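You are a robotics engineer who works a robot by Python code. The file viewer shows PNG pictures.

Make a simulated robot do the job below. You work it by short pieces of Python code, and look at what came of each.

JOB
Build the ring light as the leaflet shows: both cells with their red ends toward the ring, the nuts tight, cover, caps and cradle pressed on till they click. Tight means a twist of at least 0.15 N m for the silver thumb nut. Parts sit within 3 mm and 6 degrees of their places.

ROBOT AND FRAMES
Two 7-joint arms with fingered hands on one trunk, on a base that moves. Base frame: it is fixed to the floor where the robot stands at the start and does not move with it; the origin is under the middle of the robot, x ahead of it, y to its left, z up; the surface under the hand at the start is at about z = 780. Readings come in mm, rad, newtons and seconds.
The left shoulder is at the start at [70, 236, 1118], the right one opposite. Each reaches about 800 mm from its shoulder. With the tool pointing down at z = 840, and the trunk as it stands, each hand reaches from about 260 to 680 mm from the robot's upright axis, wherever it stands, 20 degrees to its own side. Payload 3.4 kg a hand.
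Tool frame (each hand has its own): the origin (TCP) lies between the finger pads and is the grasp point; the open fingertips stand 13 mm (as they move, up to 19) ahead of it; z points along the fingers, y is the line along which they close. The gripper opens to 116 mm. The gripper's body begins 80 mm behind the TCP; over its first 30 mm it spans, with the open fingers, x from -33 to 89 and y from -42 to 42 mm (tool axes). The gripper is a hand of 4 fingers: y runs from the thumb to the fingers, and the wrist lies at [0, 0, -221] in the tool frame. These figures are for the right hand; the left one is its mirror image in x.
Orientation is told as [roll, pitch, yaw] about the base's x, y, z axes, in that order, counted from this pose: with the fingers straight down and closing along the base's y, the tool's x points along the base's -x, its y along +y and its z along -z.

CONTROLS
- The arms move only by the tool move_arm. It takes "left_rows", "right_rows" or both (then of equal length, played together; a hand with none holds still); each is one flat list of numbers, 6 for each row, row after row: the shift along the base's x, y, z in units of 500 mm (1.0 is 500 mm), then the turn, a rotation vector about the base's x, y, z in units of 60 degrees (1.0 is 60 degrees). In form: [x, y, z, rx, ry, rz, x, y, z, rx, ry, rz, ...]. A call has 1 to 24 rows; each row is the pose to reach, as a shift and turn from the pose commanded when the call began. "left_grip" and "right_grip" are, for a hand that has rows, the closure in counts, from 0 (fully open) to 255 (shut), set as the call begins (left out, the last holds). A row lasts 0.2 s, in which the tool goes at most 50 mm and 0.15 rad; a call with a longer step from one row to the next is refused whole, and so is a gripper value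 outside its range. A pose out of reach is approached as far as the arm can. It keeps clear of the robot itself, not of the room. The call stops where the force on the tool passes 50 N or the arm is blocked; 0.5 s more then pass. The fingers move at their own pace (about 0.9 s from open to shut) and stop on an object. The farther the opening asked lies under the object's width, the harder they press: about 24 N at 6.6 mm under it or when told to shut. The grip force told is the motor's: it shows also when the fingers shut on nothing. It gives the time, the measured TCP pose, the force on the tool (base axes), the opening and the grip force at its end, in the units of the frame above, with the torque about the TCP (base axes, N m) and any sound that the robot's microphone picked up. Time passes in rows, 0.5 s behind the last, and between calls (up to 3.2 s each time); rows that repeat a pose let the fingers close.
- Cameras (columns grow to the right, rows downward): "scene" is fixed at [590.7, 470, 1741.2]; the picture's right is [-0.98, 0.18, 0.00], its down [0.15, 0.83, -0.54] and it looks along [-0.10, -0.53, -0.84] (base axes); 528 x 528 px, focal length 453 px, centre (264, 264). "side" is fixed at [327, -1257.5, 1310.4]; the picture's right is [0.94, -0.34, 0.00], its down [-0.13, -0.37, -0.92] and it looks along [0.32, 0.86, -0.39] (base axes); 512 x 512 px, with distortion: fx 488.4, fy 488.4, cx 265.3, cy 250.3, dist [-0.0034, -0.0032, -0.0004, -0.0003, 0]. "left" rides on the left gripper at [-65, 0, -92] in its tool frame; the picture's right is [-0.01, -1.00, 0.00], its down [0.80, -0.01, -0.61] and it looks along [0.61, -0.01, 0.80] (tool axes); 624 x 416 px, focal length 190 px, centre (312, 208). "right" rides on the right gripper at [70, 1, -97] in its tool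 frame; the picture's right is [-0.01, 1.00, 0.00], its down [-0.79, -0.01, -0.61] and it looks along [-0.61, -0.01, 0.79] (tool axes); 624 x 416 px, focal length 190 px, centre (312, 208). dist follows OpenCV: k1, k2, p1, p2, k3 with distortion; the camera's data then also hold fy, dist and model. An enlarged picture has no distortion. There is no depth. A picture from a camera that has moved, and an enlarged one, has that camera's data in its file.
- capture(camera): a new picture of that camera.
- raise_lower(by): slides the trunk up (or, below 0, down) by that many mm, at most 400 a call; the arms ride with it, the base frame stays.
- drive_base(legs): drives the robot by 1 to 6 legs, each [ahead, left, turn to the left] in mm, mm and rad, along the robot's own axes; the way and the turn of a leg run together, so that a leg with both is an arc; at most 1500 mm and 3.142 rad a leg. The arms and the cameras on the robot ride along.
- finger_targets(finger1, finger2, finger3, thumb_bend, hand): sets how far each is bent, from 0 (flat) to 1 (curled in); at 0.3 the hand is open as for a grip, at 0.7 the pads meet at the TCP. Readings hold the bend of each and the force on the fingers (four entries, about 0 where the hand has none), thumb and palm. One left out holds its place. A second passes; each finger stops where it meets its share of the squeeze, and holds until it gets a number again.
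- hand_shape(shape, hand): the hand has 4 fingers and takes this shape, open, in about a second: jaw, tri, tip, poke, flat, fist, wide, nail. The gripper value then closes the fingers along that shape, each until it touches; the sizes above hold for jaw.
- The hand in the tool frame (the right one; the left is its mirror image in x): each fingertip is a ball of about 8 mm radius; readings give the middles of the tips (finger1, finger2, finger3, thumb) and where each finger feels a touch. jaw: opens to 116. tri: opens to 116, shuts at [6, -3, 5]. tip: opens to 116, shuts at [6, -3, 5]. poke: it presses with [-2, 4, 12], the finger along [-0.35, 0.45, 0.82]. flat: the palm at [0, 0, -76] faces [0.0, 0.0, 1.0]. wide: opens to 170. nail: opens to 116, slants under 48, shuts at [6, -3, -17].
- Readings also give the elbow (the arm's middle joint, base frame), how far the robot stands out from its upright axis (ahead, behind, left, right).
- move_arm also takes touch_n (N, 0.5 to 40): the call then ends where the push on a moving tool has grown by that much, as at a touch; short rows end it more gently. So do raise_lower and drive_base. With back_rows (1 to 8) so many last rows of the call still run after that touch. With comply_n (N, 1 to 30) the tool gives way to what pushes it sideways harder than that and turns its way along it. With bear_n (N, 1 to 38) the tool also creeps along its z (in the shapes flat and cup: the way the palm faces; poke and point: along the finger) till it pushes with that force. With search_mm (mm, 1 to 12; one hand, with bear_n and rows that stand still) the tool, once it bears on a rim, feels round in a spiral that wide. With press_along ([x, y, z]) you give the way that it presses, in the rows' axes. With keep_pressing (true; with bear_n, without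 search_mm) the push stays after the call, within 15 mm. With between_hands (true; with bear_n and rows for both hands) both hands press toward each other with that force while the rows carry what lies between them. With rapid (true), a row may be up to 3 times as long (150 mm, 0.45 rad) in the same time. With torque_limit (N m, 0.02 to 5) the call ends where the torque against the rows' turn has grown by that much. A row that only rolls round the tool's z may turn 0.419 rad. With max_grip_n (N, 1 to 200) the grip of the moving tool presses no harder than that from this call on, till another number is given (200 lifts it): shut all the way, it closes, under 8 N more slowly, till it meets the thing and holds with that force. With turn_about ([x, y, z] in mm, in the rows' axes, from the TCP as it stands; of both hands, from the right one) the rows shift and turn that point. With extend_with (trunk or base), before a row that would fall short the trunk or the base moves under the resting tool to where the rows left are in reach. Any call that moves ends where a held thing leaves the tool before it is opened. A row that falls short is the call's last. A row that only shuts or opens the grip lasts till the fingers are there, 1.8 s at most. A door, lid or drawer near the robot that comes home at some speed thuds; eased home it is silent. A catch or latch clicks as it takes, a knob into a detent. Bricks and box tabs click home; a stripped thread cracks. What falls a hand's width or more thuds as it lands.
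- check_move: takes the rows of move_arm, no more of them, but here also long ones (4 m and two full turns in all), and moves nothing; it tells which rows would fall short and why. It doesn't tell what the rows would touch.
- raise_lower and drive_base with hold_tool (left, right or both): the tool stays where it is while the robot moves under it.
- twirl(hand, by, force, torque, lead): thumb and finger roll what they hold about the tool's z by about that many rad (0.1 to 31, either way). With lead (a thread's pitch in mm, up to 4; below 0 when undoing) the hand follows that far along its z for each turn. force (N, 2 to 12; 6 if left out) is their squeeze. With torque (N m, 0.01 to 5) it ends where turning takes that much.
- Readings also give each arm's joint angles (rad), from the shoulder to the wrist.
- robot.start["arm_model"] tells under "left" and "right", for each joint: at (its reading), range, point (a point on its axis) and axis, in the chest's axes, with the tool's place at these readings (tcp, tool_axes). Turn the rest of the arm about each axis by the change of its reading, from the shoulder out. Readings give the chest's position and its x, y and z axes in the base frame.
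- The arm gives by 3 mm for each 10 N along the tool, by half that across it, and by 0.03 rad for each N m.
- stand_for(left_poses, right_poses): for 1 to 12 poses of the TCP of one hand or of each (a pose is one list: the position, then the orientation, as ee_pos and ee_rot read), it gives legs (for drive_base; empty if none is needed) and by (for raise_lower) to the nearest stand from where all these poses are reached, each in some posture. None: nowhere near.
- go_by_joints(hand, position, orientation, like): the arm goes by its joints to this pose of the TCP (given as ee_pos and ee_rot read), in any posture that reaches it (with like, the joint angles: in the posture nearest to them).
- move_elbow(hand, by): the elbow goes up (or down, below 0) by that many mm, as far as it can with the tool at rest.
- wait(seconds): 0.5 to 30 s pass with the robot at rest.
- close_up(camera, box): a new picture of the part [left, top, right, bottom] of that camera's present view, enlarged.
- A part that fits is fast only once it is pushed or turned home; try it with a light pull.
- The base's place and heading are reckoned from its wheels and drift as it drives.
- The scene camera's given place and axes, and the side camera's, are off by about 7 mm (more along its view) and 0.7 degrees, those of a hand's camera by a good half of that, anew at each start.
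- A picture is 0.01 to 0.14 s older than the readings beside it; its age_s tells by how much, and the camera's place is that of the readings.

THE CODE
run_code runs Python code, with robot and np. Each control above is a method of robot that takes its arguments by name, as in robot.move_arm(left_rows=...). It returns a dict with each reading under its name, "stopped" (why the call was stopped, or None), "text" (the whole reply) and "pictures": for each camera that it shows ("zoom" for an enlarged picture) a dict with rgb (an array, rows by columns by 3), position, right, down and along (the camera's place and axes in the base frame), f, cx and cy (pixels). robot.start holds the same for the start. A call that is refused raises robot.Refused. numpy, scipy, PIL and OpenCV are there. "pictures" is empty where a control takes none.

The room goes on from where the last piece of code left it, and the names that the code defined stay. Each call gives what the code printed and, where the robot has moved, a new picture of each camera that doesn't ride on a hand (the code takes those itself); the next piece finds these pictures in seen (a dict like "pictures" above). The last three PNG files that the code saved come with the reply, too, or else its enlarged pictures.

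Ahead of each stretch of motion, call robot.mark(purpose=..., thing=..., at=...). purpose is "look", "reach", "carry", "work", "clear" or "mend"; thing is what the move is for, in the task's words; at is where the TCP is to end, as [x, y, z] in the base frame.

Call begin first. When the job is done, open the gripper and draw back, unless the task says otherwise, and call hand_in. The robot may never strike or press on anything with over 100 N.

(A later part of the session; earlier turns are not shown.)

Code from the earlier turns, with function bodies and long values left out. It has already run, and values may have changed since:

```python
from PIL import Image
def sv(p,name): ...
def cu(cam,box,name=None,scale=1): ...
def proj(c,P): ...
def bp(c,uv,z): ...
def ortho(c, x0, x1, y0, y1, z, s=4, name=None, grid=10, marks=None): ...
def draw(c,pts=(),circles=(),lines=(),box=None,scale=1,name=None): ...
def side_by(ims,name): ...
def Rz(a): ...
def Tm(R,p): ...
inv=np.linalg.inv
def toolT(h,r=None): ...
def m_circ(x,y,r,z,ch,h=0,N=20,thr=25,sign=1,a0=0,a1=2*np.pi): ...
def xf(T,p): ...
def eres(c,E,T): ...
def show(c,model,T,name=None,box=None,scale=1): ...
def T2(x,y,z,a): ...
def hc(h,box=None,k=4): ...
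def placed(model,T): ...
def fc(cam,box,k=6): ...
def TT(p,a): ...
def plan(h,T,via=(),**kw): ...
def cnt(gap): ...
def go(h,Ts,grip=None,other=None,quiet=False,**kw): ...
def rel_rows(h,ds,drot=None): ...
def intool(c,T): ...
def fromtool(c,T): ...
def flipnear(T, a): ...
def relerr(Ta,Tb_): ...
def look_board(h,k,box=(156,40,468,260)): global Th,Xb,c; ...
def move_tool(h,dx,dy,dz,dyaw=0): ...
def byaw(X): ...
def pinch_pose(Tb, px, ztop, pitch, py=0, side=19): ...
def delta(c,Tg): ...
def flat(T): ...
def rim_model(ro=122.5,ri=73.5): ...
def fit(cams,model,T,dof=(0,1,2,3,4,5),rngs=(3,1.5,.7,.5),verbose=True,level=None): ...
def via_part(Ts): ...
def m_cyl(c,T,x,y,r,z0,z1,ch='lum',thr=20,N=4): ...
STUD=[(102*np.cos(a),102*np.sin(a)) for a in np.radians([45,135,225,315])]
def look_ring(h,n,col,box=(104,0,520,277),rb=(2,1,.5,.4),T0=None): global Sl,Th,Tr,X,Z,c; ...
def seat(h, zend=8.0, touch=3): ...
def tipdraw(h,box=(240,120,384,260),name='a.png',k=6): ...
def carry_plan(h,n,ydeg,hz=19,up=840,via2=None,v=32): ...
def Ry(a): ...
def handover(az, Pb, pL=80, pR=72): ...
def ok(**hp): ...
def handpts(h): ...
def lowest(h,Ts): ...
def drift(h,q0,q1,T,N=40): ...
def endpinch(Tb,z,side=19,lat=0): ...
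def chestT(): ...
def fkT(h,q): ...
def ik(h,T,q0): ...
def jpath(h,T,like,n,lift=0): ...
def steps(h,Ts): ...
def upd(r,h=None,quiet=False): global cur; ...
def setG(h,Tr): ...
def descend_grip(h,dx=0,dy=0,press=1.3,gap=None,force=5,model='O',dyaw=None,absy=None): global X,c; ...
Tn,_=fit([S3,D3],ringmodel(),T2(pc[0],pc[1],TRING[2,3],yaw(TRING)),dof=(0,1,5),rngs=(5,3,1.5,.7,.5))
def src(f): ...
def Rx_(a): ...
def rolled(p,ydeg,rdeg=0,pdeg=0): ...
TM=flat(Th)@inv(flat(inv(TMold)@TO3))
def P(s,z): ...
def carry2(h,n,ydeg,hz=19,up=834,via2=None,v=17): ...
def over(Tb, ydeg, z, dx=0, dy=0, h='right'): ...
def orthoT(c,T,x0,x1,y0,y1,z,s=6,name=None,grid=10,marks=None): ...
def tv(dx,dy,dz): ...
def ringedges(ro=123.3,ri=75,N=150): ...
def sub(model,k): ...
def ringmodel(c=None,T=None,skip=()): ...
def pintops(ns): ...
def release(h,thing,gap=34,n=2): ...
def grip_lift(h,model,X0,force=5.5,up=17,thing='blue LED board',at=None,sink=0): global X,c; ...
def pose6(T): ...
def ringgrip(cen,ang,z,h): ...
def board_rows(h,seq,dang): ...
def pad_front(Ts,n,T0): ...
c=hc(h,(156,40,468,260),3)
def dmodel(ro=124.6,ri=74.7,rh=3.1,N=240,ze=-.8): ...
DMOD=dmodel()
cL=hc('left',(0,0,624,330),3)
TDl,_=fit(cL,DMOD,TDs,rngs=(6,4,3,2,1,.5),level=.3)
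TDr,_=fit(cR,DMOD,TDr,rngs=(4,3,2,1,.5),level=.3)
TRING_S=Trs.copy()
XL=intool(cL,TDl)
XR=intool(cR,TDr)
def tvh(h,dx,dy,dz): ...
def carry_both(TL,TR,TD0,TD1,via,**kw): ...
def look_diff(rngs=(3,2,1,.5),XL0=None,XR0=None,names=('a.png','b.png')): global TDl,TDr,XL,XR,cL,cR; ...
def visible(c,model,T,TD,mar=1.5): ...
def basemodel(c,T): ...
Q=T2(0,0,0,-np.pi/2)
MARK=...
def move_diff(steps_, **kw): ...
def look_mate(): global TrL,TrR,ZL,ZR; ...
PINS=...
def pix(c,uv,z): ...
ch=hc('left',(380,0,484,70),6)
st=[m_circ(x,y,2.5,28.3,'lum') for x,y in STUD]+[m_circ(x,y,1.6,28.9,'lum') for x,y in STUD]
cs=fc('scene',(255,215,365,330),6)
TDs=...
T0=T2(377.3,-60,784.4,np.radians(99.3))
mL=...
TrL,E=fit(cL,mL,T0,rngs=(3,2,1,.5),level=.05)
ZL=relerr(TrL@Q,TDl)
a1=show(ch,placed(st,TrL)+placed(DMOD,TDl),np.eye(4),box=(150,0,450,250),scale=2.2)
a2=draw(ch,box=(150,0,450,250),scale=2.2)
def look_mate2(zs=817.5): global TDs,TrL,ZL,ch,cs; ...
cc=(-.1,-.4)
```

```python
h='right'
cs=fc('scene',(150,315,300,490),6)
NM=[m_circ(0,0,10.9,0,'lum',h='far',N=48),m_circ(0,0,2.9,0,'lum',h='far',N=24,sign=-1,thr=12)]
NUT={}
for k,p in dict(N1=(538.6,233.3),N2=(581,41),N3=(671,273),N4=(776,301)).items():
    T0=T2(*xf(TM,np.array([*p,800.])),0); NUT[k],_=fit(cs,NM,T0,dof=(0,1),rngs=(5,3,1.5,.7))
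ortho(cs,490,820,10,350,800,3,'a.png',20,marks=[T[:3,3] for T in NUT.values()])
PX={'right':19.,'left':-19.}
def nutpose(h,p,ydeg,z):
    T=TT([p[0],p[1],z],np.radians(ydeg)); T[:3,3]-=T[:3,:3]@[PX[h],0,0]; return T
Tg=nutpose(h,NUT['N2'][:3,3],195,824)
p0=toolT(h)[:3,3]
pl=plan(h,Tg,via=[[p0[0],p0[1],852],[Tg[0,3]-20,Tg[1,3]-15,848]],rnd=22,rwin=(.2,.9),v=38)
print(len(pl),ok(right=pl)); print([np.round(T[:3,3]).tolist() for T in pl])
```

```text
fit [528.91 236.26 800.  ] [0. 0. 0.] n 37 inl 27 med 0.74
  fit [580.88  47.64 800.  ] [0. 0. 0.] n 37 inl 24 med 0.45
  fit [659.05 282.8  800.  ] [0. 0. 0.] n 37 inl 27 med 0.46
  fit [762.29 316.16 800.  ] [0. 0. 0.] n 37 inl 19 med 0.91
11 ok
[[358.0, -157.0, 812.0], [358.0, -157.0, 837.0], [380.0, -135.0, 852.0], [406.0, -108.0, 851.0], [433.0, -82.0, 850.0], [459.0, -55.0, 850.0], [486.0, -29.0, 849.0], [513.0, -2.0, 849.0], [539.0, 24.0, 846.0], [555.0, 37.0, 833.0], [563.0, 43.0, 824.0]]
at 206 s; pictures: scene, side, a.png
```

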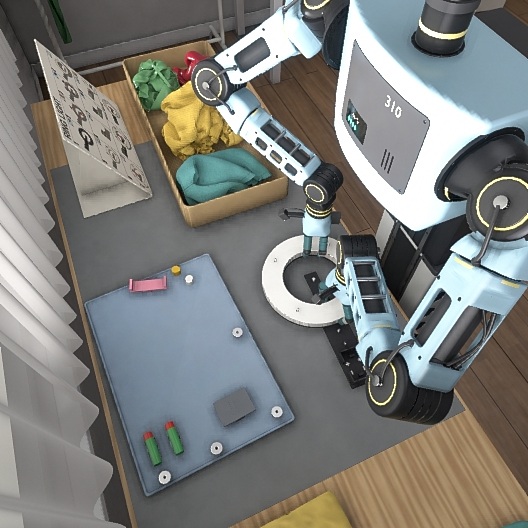

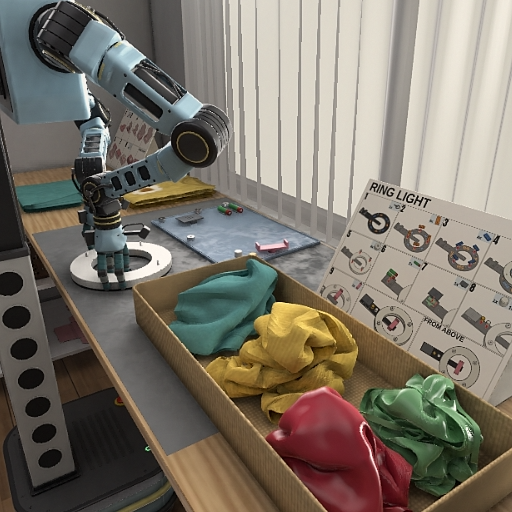

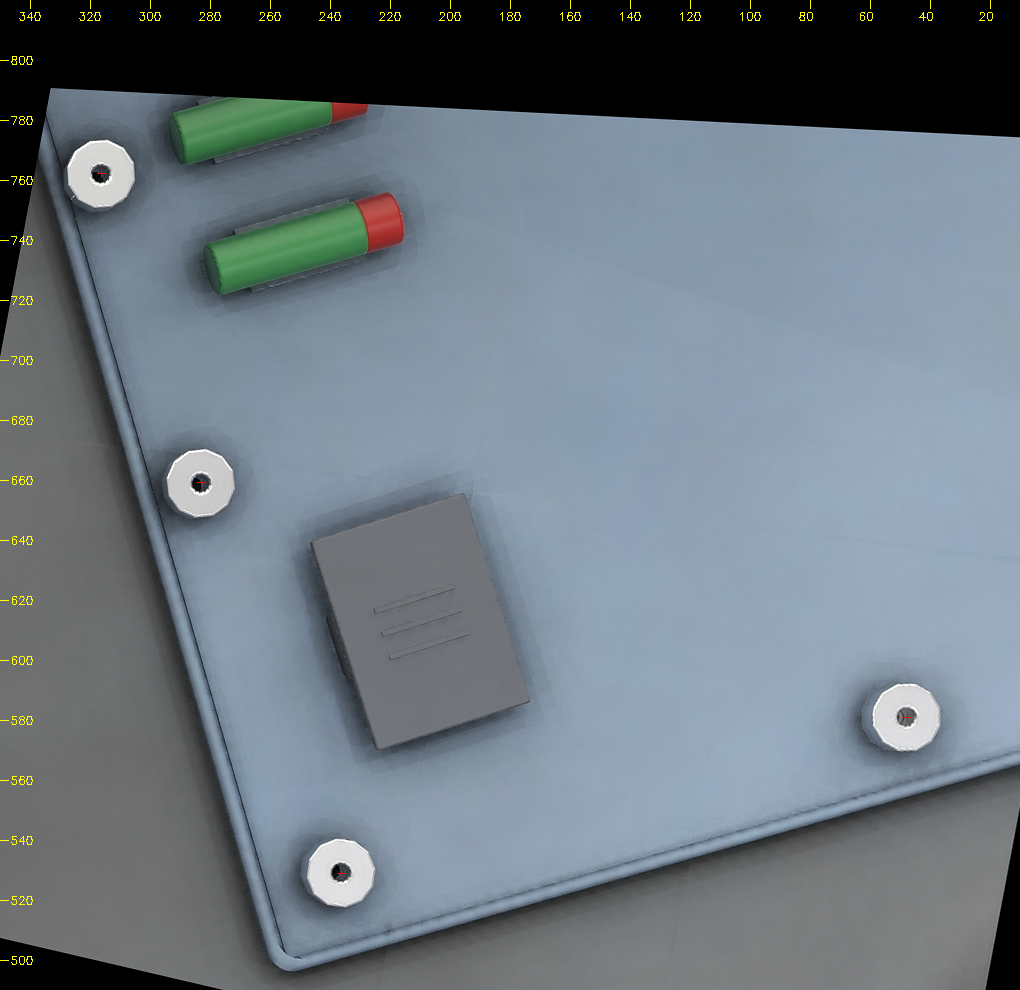

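```python
p0=toolT(h)[:3,3]
robot.mark(purpose='clear',thing='white diffuser ring',at=[float(p0[0]),float(p0[1]),835.])
go(h,rel_rows(h,[[0,0,0],[0,0,1],[0,0,12],[2,0,30]]),grip=cnt(58),quiet=True)
robot.mark(purpose='reach',thing='silver thumb nut',at=[float(v) for v in Tg[:3,3]])
pl=plan(h,Tg,via=[[p0[0]+25,p0[1]+10,848],[500,-70,848],[Tg[0,3]-10,Tg[1,3]-20,846]],rnd=50,rwin=(.1,.9),v=38)
print(len(pl),ok(right=pl))
r=go(h,pl,grip=cnt(30))
def look_nut(h,T0,box=(208,60,416,230),k=4,rngs=(5,3,1.5,.7,.4),dof=(0,1,2)):
    global c,Tn,Xn
    c=hc(h,box,k); Tn,_=fit(c,NM,T0,dof=dof,rngs=rngs); Xn=intool(c,Tn); print('  nut in tool',Xn[:3,3]); show(c,NM,Tn,'a.png')
look_nut(h,NUT['N2'],dof=(0,1))
ortho(c,Tn[0,3]-16,Tn[0,3]+16,Tn[1,3]-16,Tn[1,3]+16,800,24,'b.png',5)
```

```text
11 ok
t 210.8 stopped: None []
  right [559.5, 44.3, 825.4] [   0.     -0.29 -165.07] F [0.1, -1.3, 0.6] M [0.04, -0.01, -0.01] gap 30.6 grip 0.0 ff [0.1, 0.1, 0.1, 0.1, 0.0, 0.0] touch None
  err [ 3.03 -1.58 -1.4 ] [ 0.07 -0.28  0.07] q [1.173, 0.08, -2.04, 1.422, -1.941, 1.051, -0.084] chest z 1324.5
  tips [[19.5, 22.7, 5.5], [-18.7, 23.3, 4.5], [-18.7, -23.1, 4.9], [16.9, -22.3, 3.8]]
  fit [581.52  44.42 800.  ] [0. 0. 0.] n 28 inl 17 med 0.79
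  nut in tool [21.02  3.38 24.49]
at 211 s; pictures: scene, side, a.png, b.png
```

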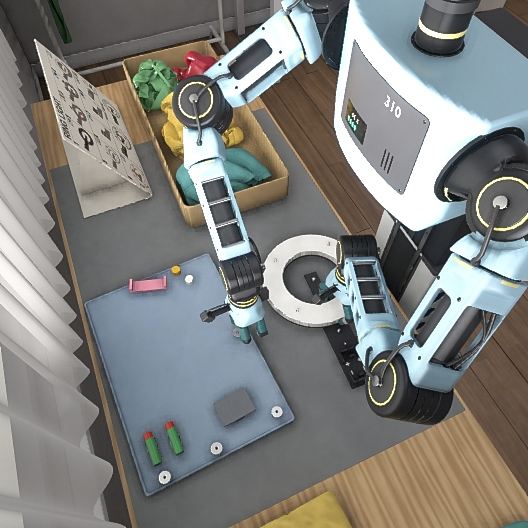

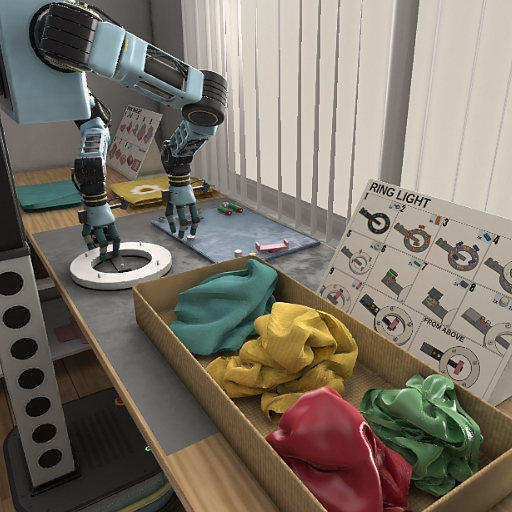

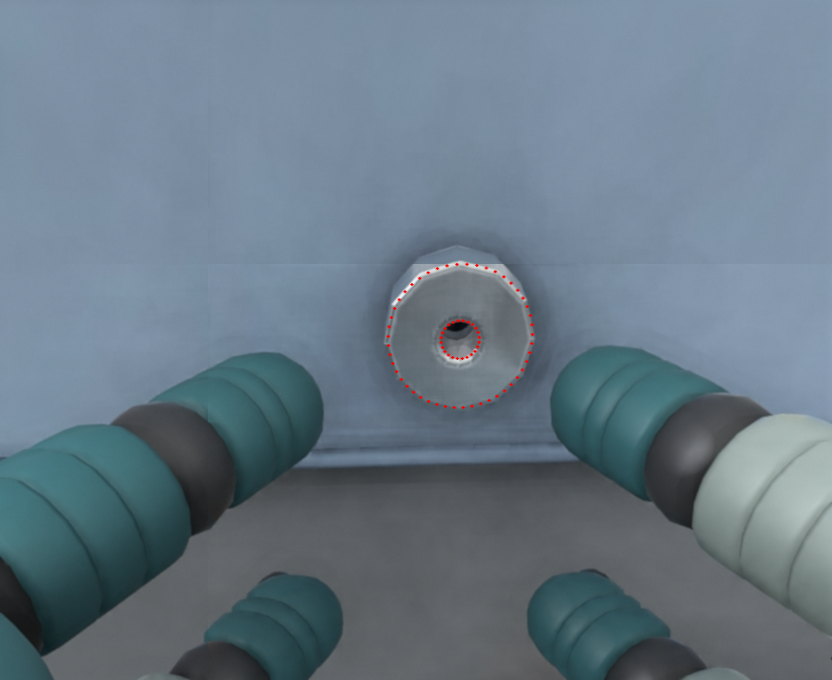

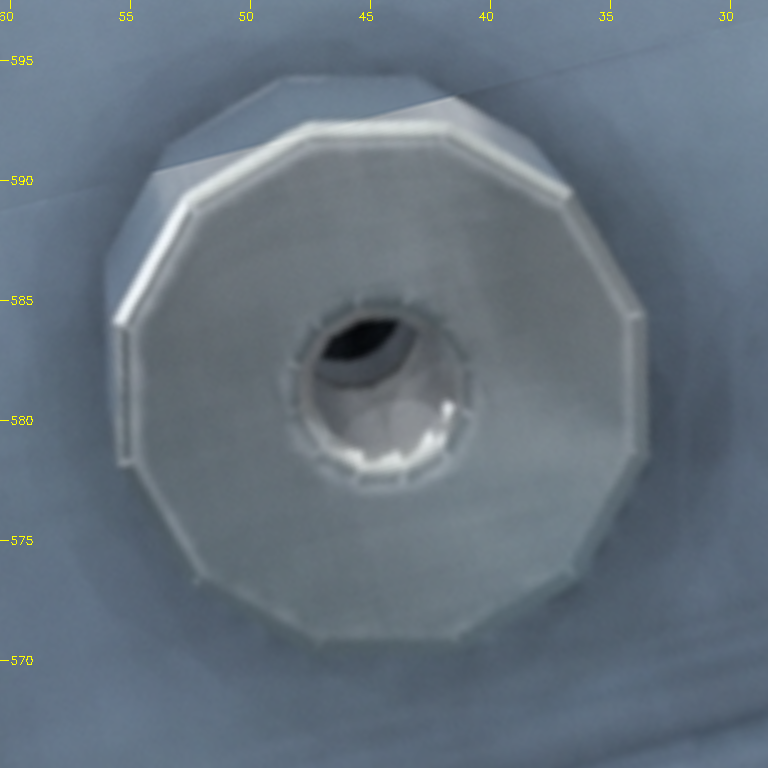

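```python
print(c['position'])
o=c['position']
def ray_at(p,z0,z): p=np.array([*p,z0]); return o+(p-o)*(z-o[2])/(z0-o[2])
for zt in(796,797,798,799,800,801):
    a=ray_at((570.6,44.4),800,zt-.4); b=ray_at((592.5,44.4),800,zt-.4); bb=ray_at((594.4,45.4),800,787.4); l=ray_at((581.5,55.7),800,zt-.4); r_=ray_at((581.5,33.5),800,zt-.4)
    print(zt,'top far',a[0].round(2),'top near',b[0].round(2),'bottom near',bb[0].round(2),'width',(l[1]-r_[1]).round(2))
cz=cu('left',(0,0,104,69)); 
c5=fc('side',(140,225,215,250),6); sv(c5,'a.png')
p=proj(c5,np.array([[580.9,47.6,z] for z in(787.4,796,800)])); print(p)
Image.fromarray(draw(c5,pts=[[580.9,47.6,787.4],[580.9,47.6,800]],box=(p[0,0]-60,p[0,1]-60,p[0,0]+60,p[0,1]+30),scale=8)).save('a.png')
```

```text
[618.9   61.34 914.54]
796 top far 568.74 top near 591.49 bottom near 591.7 width 23.05
797 top far 569.17 top near 591.72 bottom near 591.7 width 22.86
798 top far 569.59 top near 591.95 bottom near 591.7 width 22.67
799 top far 570.01 top near 592.18 bottom near 591.7 width 22.47
800 top far 570.43 top near 592.41 bottom near 591.7 width 22.28
801 top far 570.85 top near 592.64 bottom near 591.7 width 22.08
[[337.44 272.76]
 [336.26 256.22]
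 [335.7  248.5 ]]
at 211 s; pictures: a.png
```

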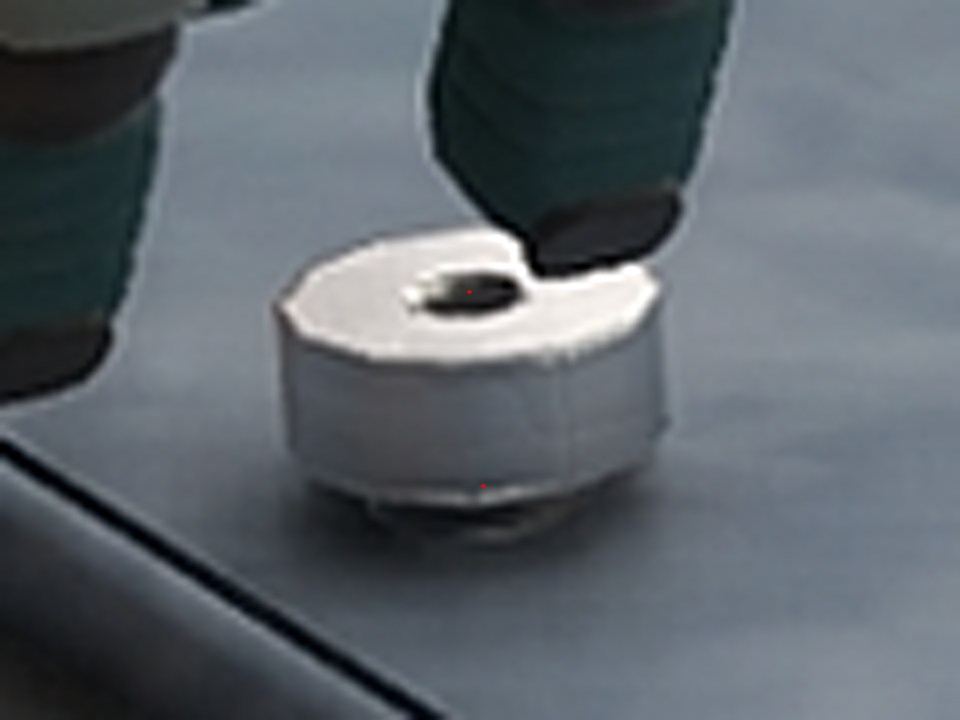

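```python
def m_poly(ap,n,z,ch,h=0,per=4,thr=18,sign=1):
    p=[];nn=[]; half=ap*np.tan(np.pi/n)*.75
    for k in range(n):
        a=2*np.pi*k/n; u=np.array([np.cos(a),np.sin(a),0]); v=np.array([-u[1],u[0],0])
        for t in np.linspace(-half,half,per): p.append(u*ap+v*t+[0,0,z]); nn.append(u*sign)
    return dict(p=np.array(p),n=np.array(nn),ch=ch,h=h,thr=thr)
NM=[m_poly(11.05,12,-.4,'any',h='far',per=5,thr=8),m_circ(0,0,3.05,-.3,'any',h='far',N=24,sign=-1,thr=8),m_poly(11.05,12,-8.7,'any',h='near',per=4,thr=8)]
Tn[:3,:3]=Rz(np.radians(1)); Tn,_=fit(c,NM,Tn,dof=(0,1,5),rngs=(1,.7,.4)); Xn=intool(c,Tn); print(Xn[:3,3])
def nut_rows(h,p,zs,dyaw=0,fr=None,px=None):
    # bring the near pair over point p (frame of picture c); zs: heights of p in the tool
    Tt=fromtool(c,np.eye(4)); mid={'right':-.3,'left':.1}[h]; px=PX[h]*.99 if px is None else px
    pc=xf(Tt,np.array([px,mid,4.3])); z0=xf(inv(Tt),p)[2]; T0=toolT(h); pr=xf(T0,np.array([px,mid,4.3])); out=[]
    fr=[1]*len(zs) if fr is None else fr
    for z,f in zip(zs,fr):
        d=(p-pc)*f; d[2]=-(z0-z); R=Rz(np.radians(dyaw)*f)
        out.append(Tm(R@T0[:3,:3],pr+d+R@(T0[:3,3]-pr)))
    return out
pl=nut_rows(h,Tn[:3,3],[22,17,10,4.5,2.2],dyaw=-13.5,fr=[.45,.9,1,1,1])
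r=go(h,pl)
look_nut(h,Tn,dof=(0,1,2,5),rngs=(3,1.5,.7,.4))
```

```text
fit [581.71  44.38 800.  ] [ 0.   0.  -0.1] n 63 inl 33 med 0.93
[21.2   3.47 24.49]
t 212.5 stopped: None []
  right [565.0, 47.9, 803.6] [  -0.23   -0.34 -178.71] F [-0.6, 0.9, 8.6] M [0.23, 0.13, -0.02] gap 30.4 grip 0.0 ff [0.0, 0.0, 8.9, 0.0, 0.0, 0.0] touch [None, None, [-15.6, -22.8, 13.3], None]
  err [-3.01 -2.27 -0.49] [-0.23 -0.06  0.14] q [1.105, 0.054, -2.023, 1.318, -1.962, 1.031, 0.094] chest z 1325.1
  tips [[19.5, 22.7, 5.5], [-18.7, 23.3, 4.5], [-19.1, -20.5, 3.9], [16.9, -22.3, 3.8]]
  fit [581.33  43.69 801.46] [0.   0.   0.86] n 63 inl 55 med 0.24
  nut in tool [17.24  1.67  2.76]
at 212 s; pictures: scene, side, a.png
```

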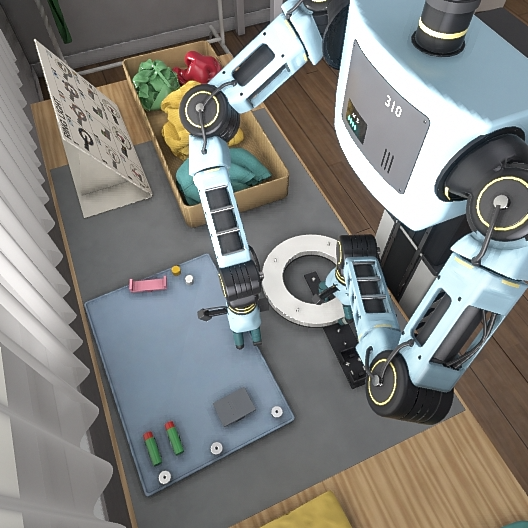

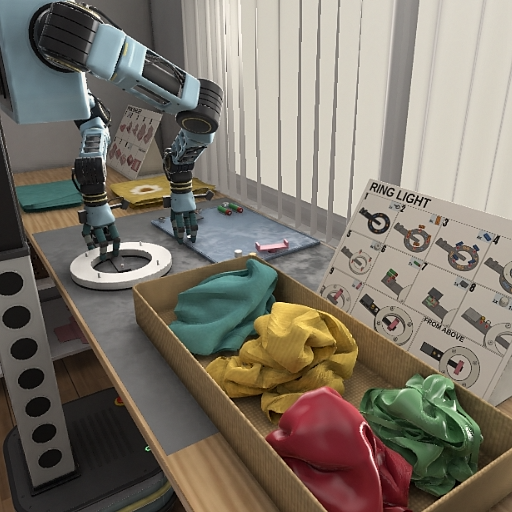

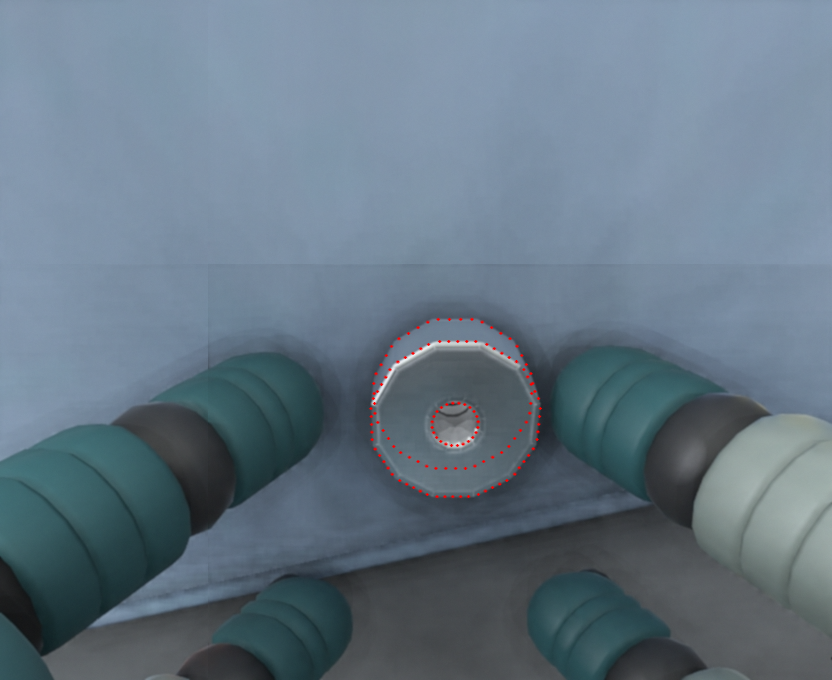

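```python
pl=nut_rows(h,Tn[:3,3],[4.6,4.2,2.6],fr=[.3,1,1],px=19.1)
r=go(h,pl)
look_nut(h,Tn,dof=(0,1,2,5),rngs=(3,1.5,.7,.4))
```

```text
t 213.7 stopped: None []
  right [564.8, 46.7, 804.3] [  -0.34   -0.29 -178.82] F [3.6, -1.4, 9.2] M [0.25, 0.09, -0.1] gap 30.6 grip 0.0 ff [0.0, 0.0, 9.1, 0.1, 0.0, 0.1] touch [None, None, [-14.6, -24.6, 14.2], None]
  err [-1.6  -0.83 -0.86] [-0.12  0.05  0.12] q [1.108, 0.065, -2.025, 1.337, -1.97, 1.031, 0.106] chest z 1325.1
  tips [[19.5, 22.7, 5.5], [-18.7, 23.3, 4.5], [-18.9, -23.2, 5.7], [16.9, -22.3, 3.8]]
  fit [579.12  43.49 798.88] [0.   0.   0.37] n 52 inl 30 med 0.86
  nut in tool [16.55 -0.32  6.08]
at 214 s; pictures: scene, side, a.png
```

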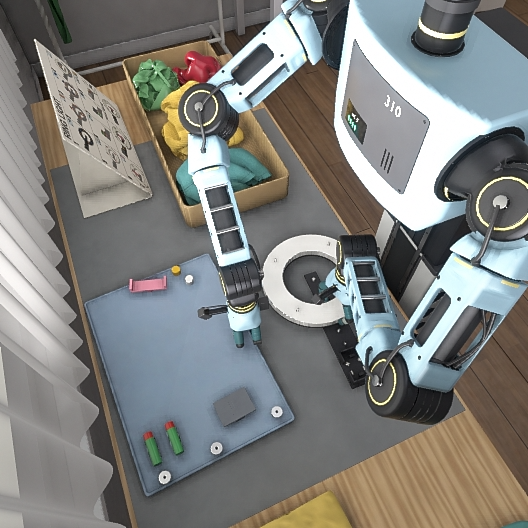

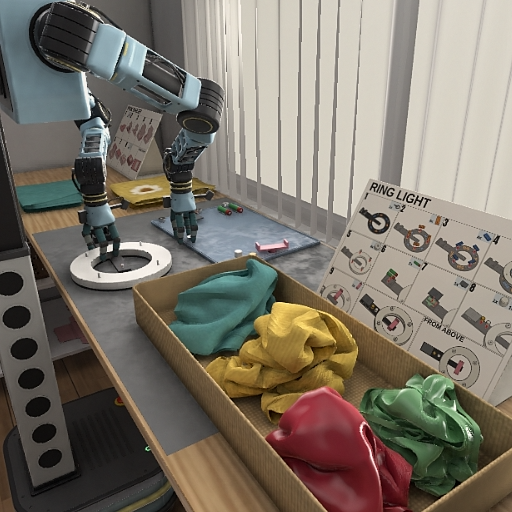

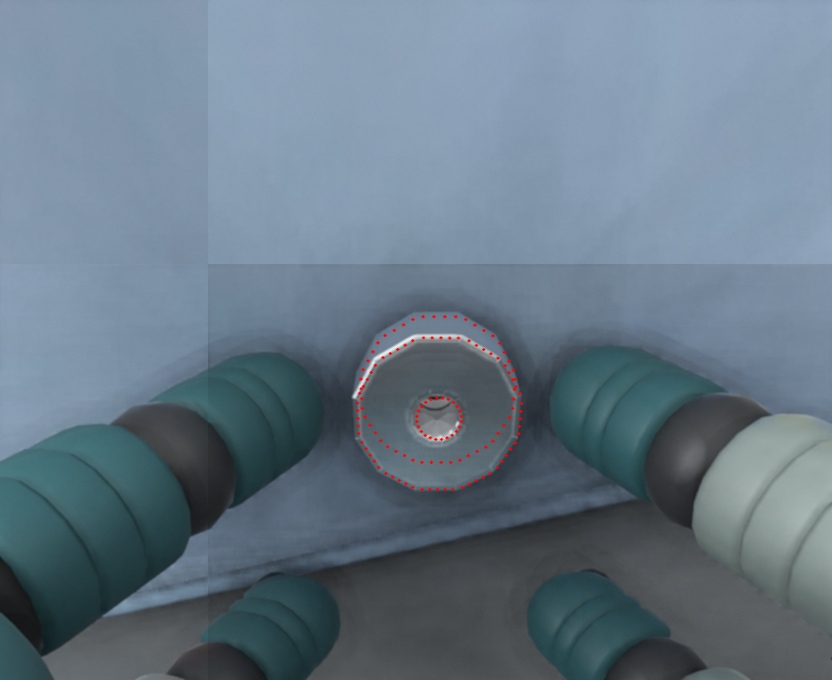

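```python
def about(h,dz_list,dyaw_list,dxy=(0,0),fr=None,px=None):
    T0=toolT(h); pr=xf(T0,np.array([PX[h] if px is None else px,0,4.3])); d=T0[:3,:3]@[dxy[0],dxy[1],0]; d[2]=0; out=[]
    fr=[1]*len(dz_list) if fr is None else fr
    for z,a,f in zip(dz_list,dyaw_list,fr):
        R=Rz(np.radians(a)); out.append(Tm(R@T0[:3,:3],pr+d*f+[0,0,z]+R@(T0[:3,3]-pr)))
    return out
r=go(h,about(h,[4,4,2.5,.6],[2,8,9,9],dxy=(-.5,0),fr=[.3,1,1,1]))
Tn[2,3]=800
look_nut(h,Tn,dof=(0,1,5),rngs=(3,1.5,.7,.4)); Tn2,_=fit(c,NM,Tn,dof=(0,1,2,5),rngs=(1,.7,.4,.3)); print(intool(c,Tn2)[:3,3])
```

```text
t 215.2 stopped: None []
  right [561.5, 43.6, 803.2] [   0.11   -0.11 -169.6 ] F [-0.1, -0.2, -0.9] M [0.02, 0.05, -0.03] gap 30.6 grip 0.0 ff [0.1, 0.0, 0.0, 0.0, 0.0, 0.0] touch None
  err [3.1  0.13 1.7 ] [ 0.42  0.25 -0.23] q [1.119, 0.063, -2.049, 1.346, -1.965, 1.021, -0.033] chest z 1324.2
  tips [[19.5, 22.7, 5.5], [-18.7, 23.3, 4.5], [-18.9, -23.2, 5.7], [16.9, -22.3, 3.8]]
  fit [579.    44.44 800.  ] [0.   0.   1.33] n 63 inl 29 med 1.13
  nut in tool [20.06 -1.    2.01]
  fit [578.83  44.46 798.46] [0.   0.   1.18] n 59 inl 37 med 0.39
[19.9  -1.06  3.56]
at 215 s; pictures: scene, side, a.png
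```

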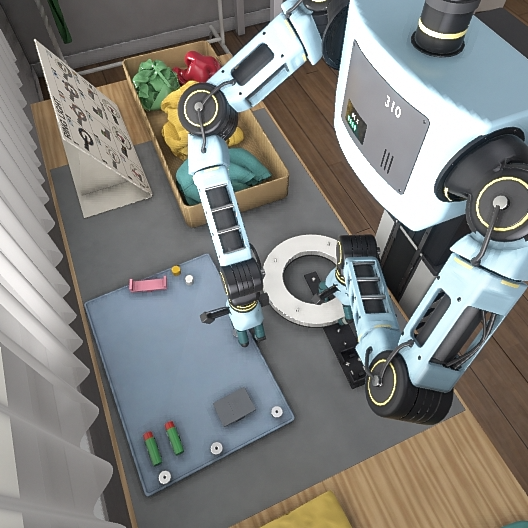

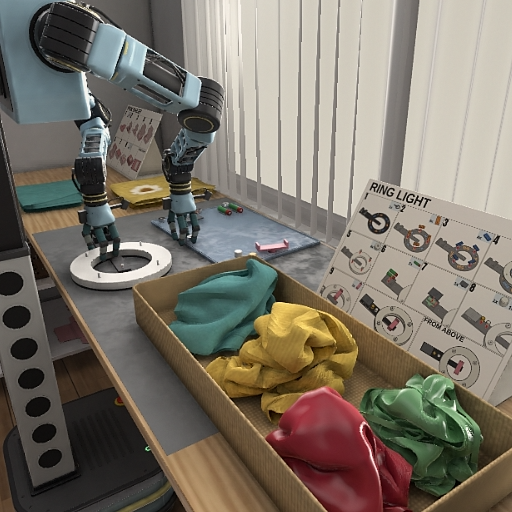

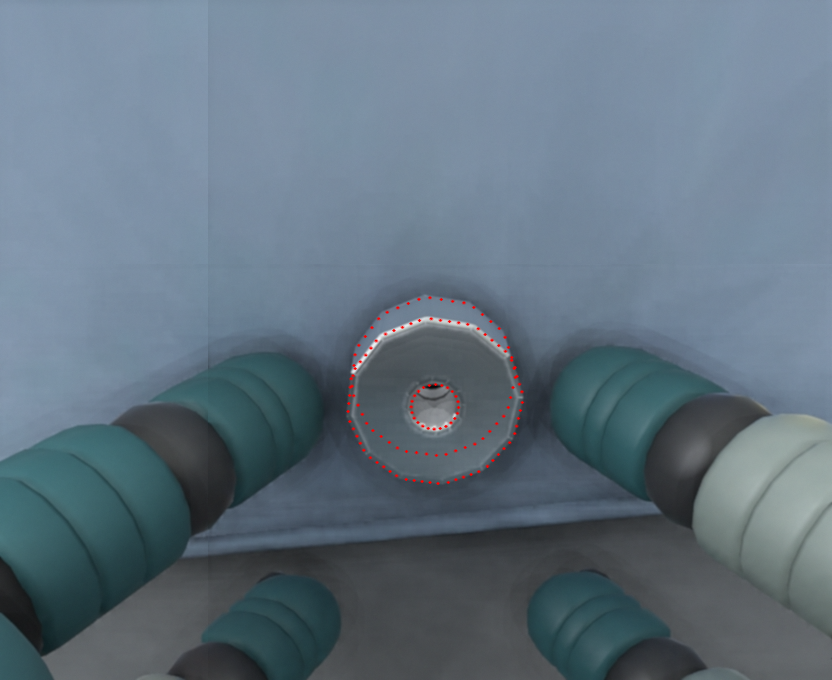

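```python
go(h,about(h,[-.2]*3,[0]*3,dxy=(.9,-.4)),grip=255,max_grip_n=6)
robot.mark(purpose='carry',thing='silver thumb nut',at=[297.,-147.,830.])
go(h,rel_rows(h,[[0,0,3],[0,0,10],[0,0,18]]))
c=hc(h,(208,60,416,230),4); Tn,_=fit(c,NM,fromtool(c,Tm(np.diag([1.,-1,-1]),[19,-.5,2.3]))@T2(0,0,0,np.radians(-5)),rngs=(3,1.5,.7,.4),level=1.5); Xn=intool(c,Tn); print(Xn[:3,3]); show(c,NM,Tn,'a.png')
```

```text
t 216.4 stopped: None []
  right [562.7, 42.4, 802.1] [   0.11    0.   -169.65] F [-0.9, -1.4, 3.6] M [-0.03, -0.09, -0.02] gap 13.0 grip 2.9 ff [3.1, 0.1, 0.0, 0.1, 1.9, 0.0] touch [[18.9, 18.7, 13.5], None, None, [19.8, -17.2, 12.3]]
  err [-0.39  1.76  0.9 ] [-0.02  0.11  0.06] q [1.119, 0.061, -2.049, 1.342, -1.965, 1.021, -0.035] chest z 1324.4
  tips [[18.7, 18.7, 5.1], [-19.6, 8.3, 4.9], [-19.0, -8.5, 4.9], [18.0, -18.4, 4.9]]
t 217.7 stopped: None []
  right [563.0, 41.9, 819.0] [   0.11   -0.11 -169.6 ] F [0.1, 0.1, -0.9] M [0.02, -0.02, -0.01] gap 12.9 grip 3.3 ff [3.0, 0.2, 0.0, 0.0, 2.8, 0.1] touch [[20.1, 11.8, 4.9], None, None, [19.2, -11.1, 3.8]]
  err [-0.3  0.5  1.1] [ 0.02 -0.11 -0.06] q [1.155, 0.086, -2.035, 1.412, -1.958, 1.049, -0.012] chest z 1325.3
  tips [[18.6, 18.4, 5.2], [-18.2, 7.3, 4.4], [-19.4, -6.3, 4.2], [18.1, -17.2, 4.7]]
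  fit [577.21  42.45 811.19] [-2.26 -0.22  2.58] n 58 inl 31 med 0.65
[16.5  -0.22  7.03]
at 218 s; pictures: scene, side, a.png
```

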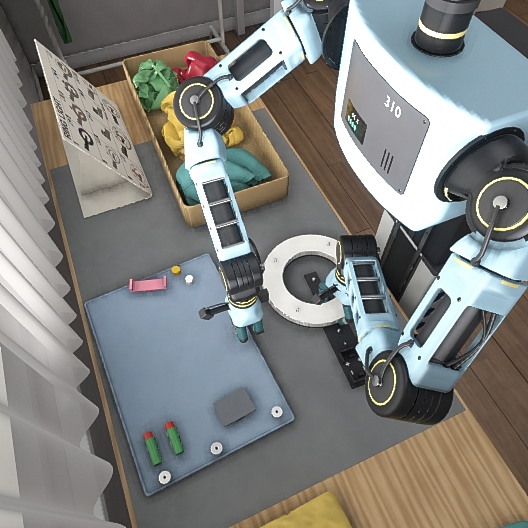

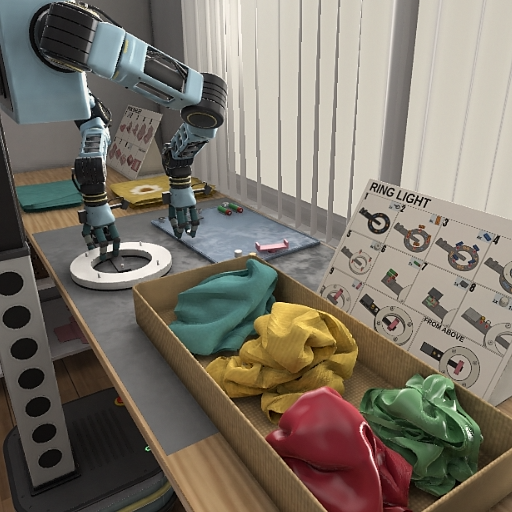

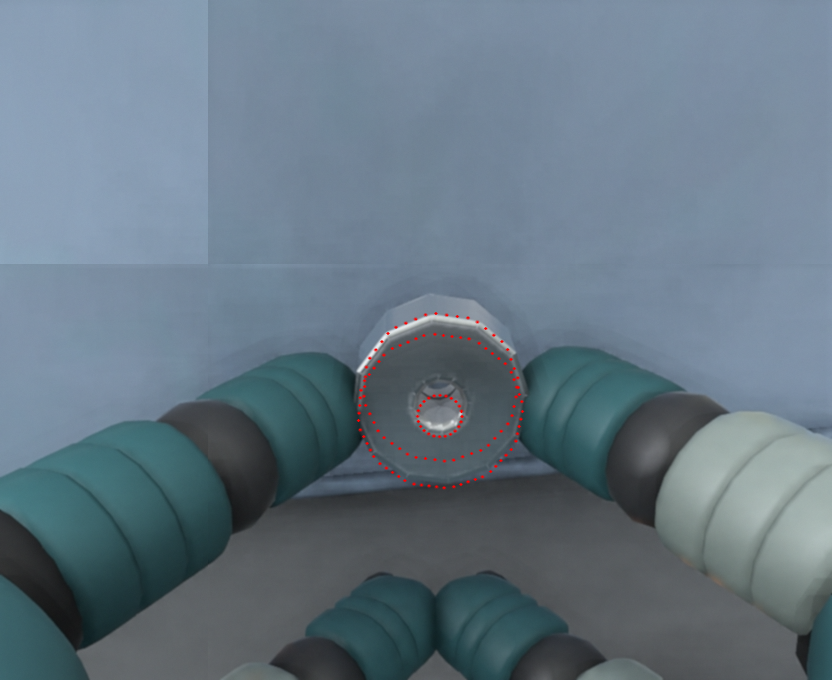

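```python
NM2=[m_poly(11.05,12,-.4,'any',h='far',per=5,thr=8),m_poly(11.05,12,-8.7,'any',h='near',per=4,thr=8)]
def fit_nut(c,X0,a0=None,rngs=(1.2,.7,.4)):
    best=None
    for a in(np.radians(np.arange(0,30,5)) if a0 is None else [a0]):
        T0=fromtool(c,Tm(np.diag([1.,-1,-1]),X0))@T2(0,0,0,a)
        T,E=fit(c,NM2,T0,dof=(0,1,5),rngs=rngs,verbose=False); r=eres(c,E[0],T); s=(abs(r)<.7).sum()
        if best is None or s>best[0]: best=(s,T,len(r))
    print('  nut in tool',intool(c,best[1])[:3,3],best[0],best[2]); return best[1]
for z in(1,1.8,2.6): Tn=fit_nut(c,[20,-.3,z])
Tn=fit_nut(c,[20,-.3,1.8]); Xn=intool(c,Tn); show(c,NM,Tn,'a.png')
cs=fc('scene',(255,215,365,330),6)
def studmodel(c,T,ks=range(4),z0=20):
    m=[]
    for k in ks:
        x,y=STUD[k]; m+=m_cyl(c,T,x,y,2.5,z0,27.3,N=8,ch='any',thr=10)+[m_circ(x,y,2.45,27.9,'any',h='far',N=24,thr=10)]
    return m
Ts_,_=fit(cs,studmodel(cs,TRING_S,(1,2,3)),TRING_S,dof=(0,1,5),rngs=(1.5,.7,.5))
TDs,_=fit(cs,DMOD[:2],T2(377.5,-61.4,802.4,np.radians(9.3)),dof=(0,1),rngs=(2,1,.5)); relerr(Ts_@Q,TDs)
show(cs,placed(DMOD[:2],TDs)+placed(studmodel(cs,Ts_,(1,2,3)),Ts_),np.eye(4),'b.png',scale=1.6)
```

```text
nut in tool [20.82 -0.42  1.  ] 24 49
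  nut in tool [20.59 -0.4   1.8 ] 23 49
  nut in tool [20.41 -0.43  2.6 ] 31 49
  nut in tool [20.59 -0.4   1.8 ] 23 49
  fit [376.85 -61.6  784.9 ] [ 0.    0.   99.52] n 67 inl 61 med 0.34
  fit [378.06 -61.73 802.4 ] [0.  0.  9.3] n 136 inl 100 med 0.5
  rel [ 1.17 -0.33 17.5 ] [ 0.    0.   -0.22]
at 218 s; pictures: a.png, b.png
```

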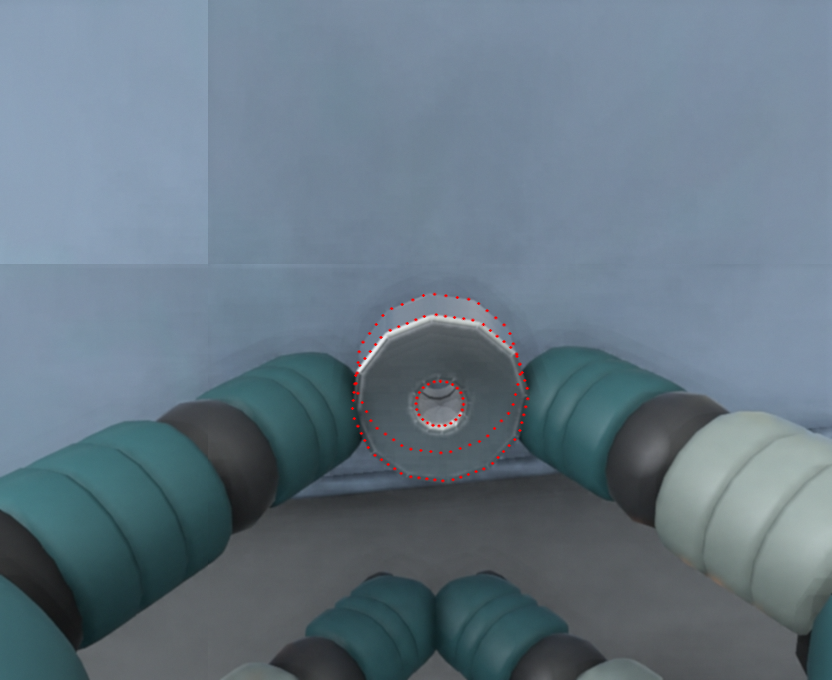

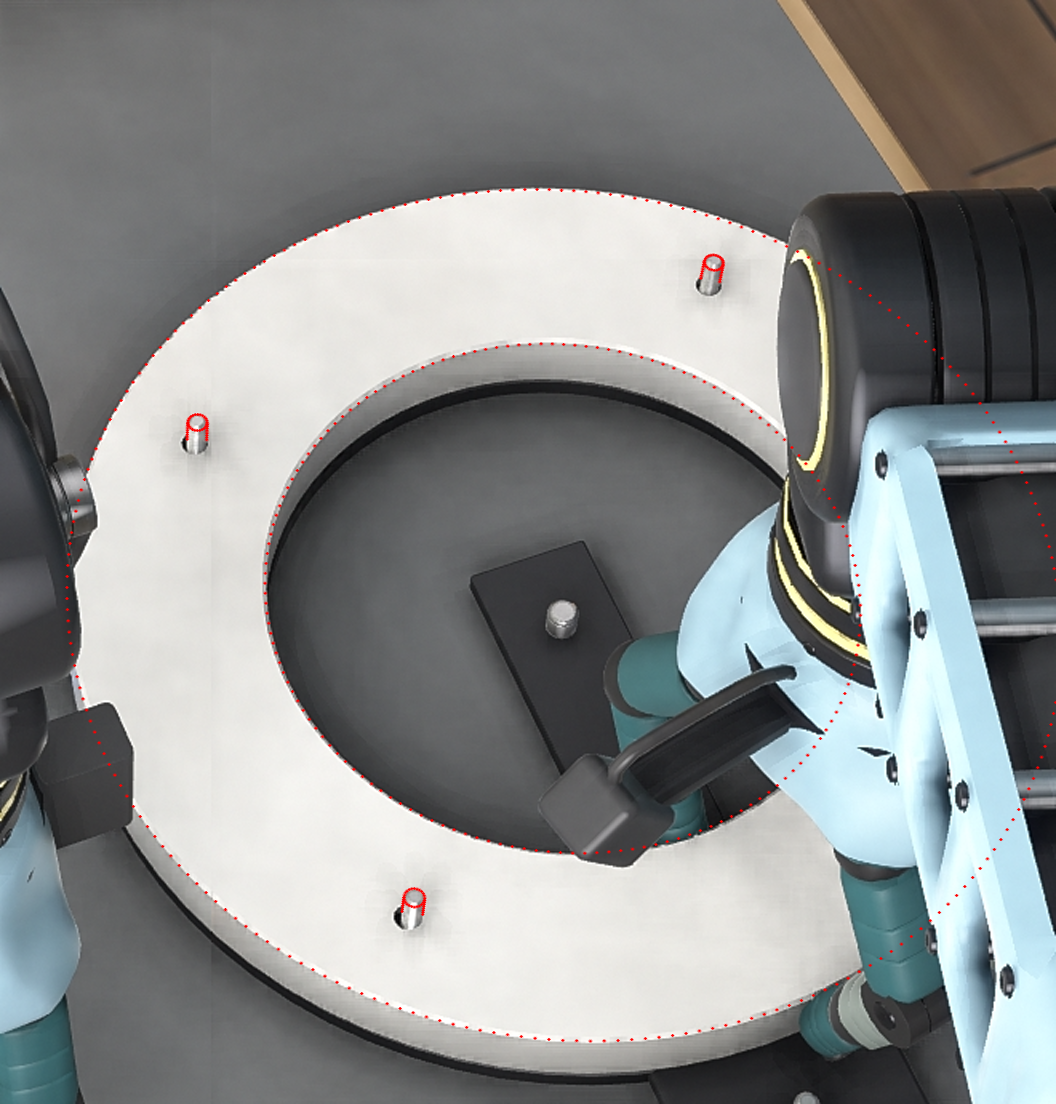

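```python
TRING=Ts_.copy(); DOFF=inv(Ts_)@TDs
Xn[:3,3]=[20.3,-.4,2.4]
S=[xf(TRING,np.array([x,y,28.9])) for x,y in STUD]; print(S)
ya=190.4; ux=-np.array([np.cos(np.radians(ya)),np.sin(np.radians(ya)),0])
Tg=nutpose(h,S[1]+ux*24,ya,834); p0=toolT(h)[:3,3]
pl=plan(h,Tg,via=[[p0[0]-5,p0[1]-12,838],[490,-80,840],[Tg[0,3]+40,Tg[1,3]+3,838]],rnd=50,v=24)
print(len(pl),ok(right=pl))
r=go(h,pl,max_grip_n=10)
c=hc(h,(0,0,624,300),3); Tn=fit_nut(c,Xn[:3,3])
TDr,_=fit(c,DMOD[:2],T2(377,-64,802.4,np.radians(9.3)),dof=(0,1,2,3,4),rngs=(4,3,2,1,.5),level=.2)
Tr=TDr@inv(DOFF); show(c,placed(DMOD[:2],TDr)+placed(studmodel(c,Tr),Tr)+placed(NM,Tn),np.eye(4),'a.png',scale=.85)
```

```text
[array([293.79,  -2.4 , 813.8 ]), array([ 317.65, -144.66,  813.8 ]), array([ 459.92, -120.8 ,  813.8 ]), array([436.05,  21.46, 813.8 ])]
16 ok
t 221.5 stopped: None []
  right [322.2, -144.1, 834.1] [   0.11   -0.11 -169.6 ] F [0.3, -0.2, -0.7] M [-0.02, 0.01, 0.01] gap 12.3 grip 4.4 ff [4.0, 0.1, 0.0, 0.0, 4.1, 0.0] touch [[20.5, 11.1, 5.5], None, None, [18.6, -10.7, 4.4]]
  err [ 0.37  0.34 -0.1 ] [ 0.13 -0.09 -0.  ] q [0.929, 0.433, -2.416, 2.267, -2.779, 1.33, 0.745] chest z 1324.6
  tips [[18.9, 17.4, 5.7], [-18.8, 6.0, 3.5], [-19.4, -6.3, 4.2], [18.1, -17.2, 4.7]]
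  nut in tool [20.85 -0.83  2.4 ] 19 52
  fit [376.16 -64.3  803.3 ] [0.03 0.04 9.3 ] n 70 inl 70 med 0.12
at 222 s; pictures: scene, side, a.png
```

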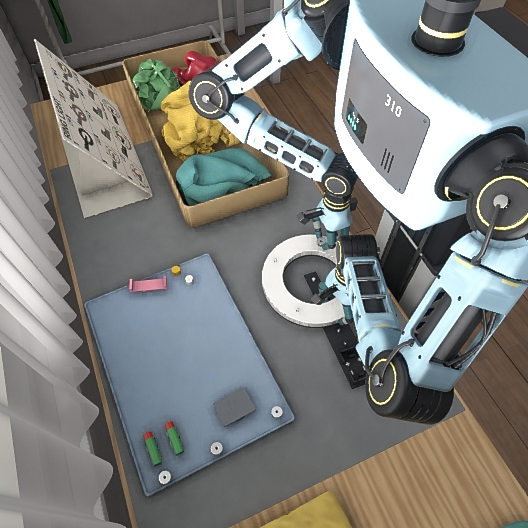

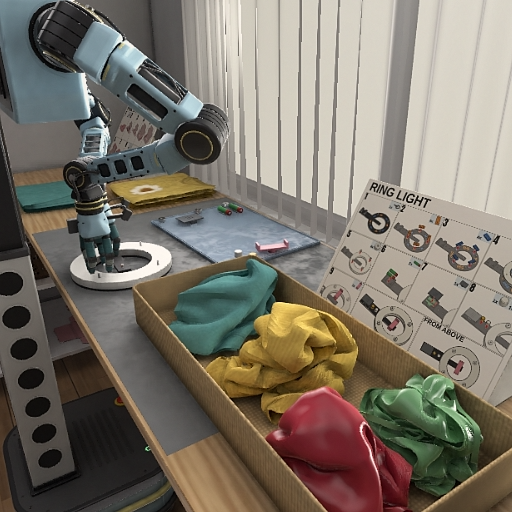

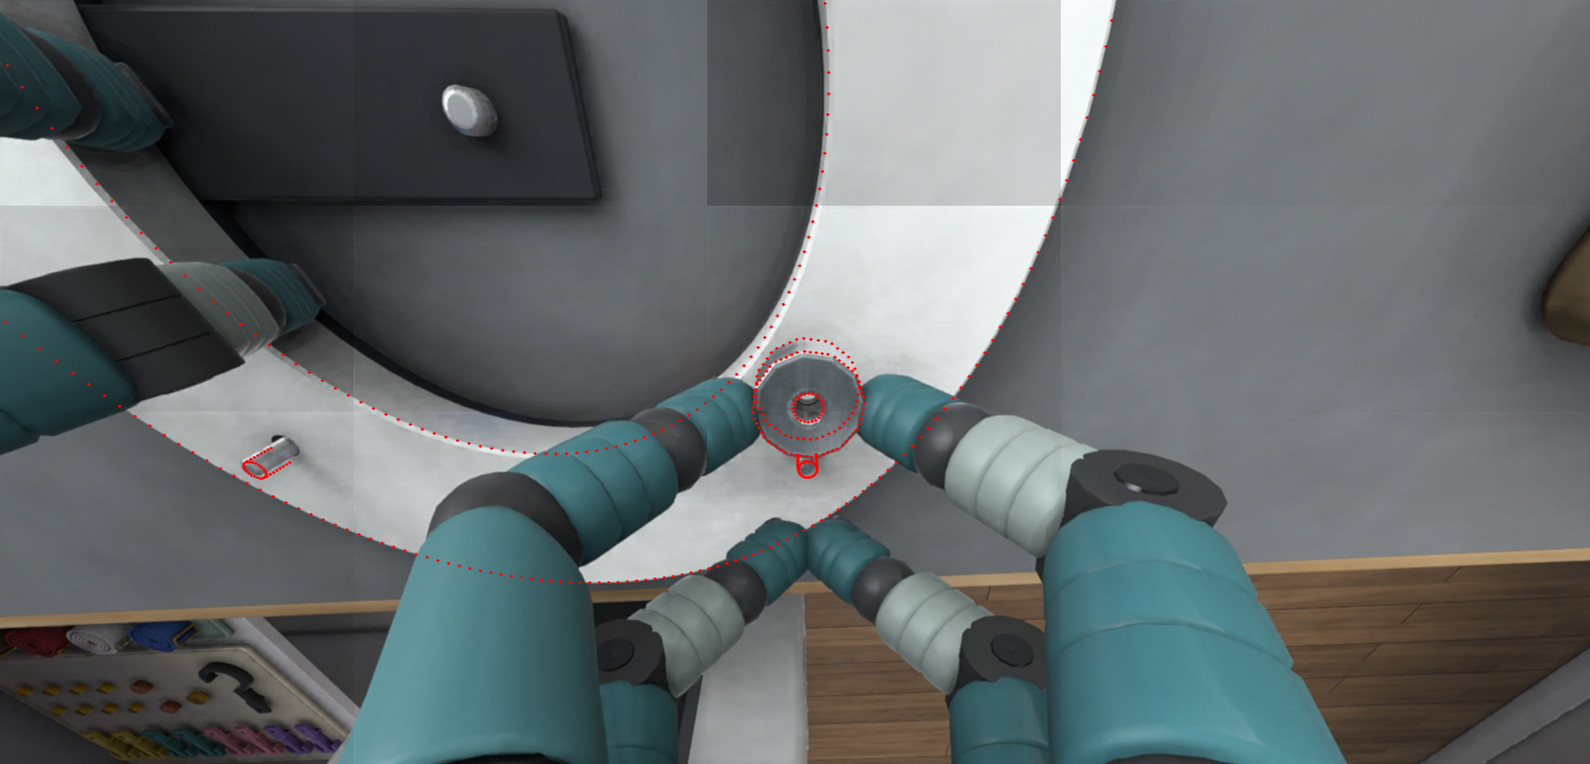

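```python
cz=hc(h,(280,120,380,195),6)
m=placed(NM,Tn)+placed(studmodel(cz,Tr,(1,)),Tr)+placed([m_circ(0,0,1.6,28.9,'lum')],Tr@T2(*STUD[1],0,0))
side_by([show(cz,m,np.eye(4),box=(60,0,340,440),scale=2.2),draw(cz,box=(60,0,340,440),scale=2.2)],'a.png')
```

```text
at 222 s; pictures: a.png
```

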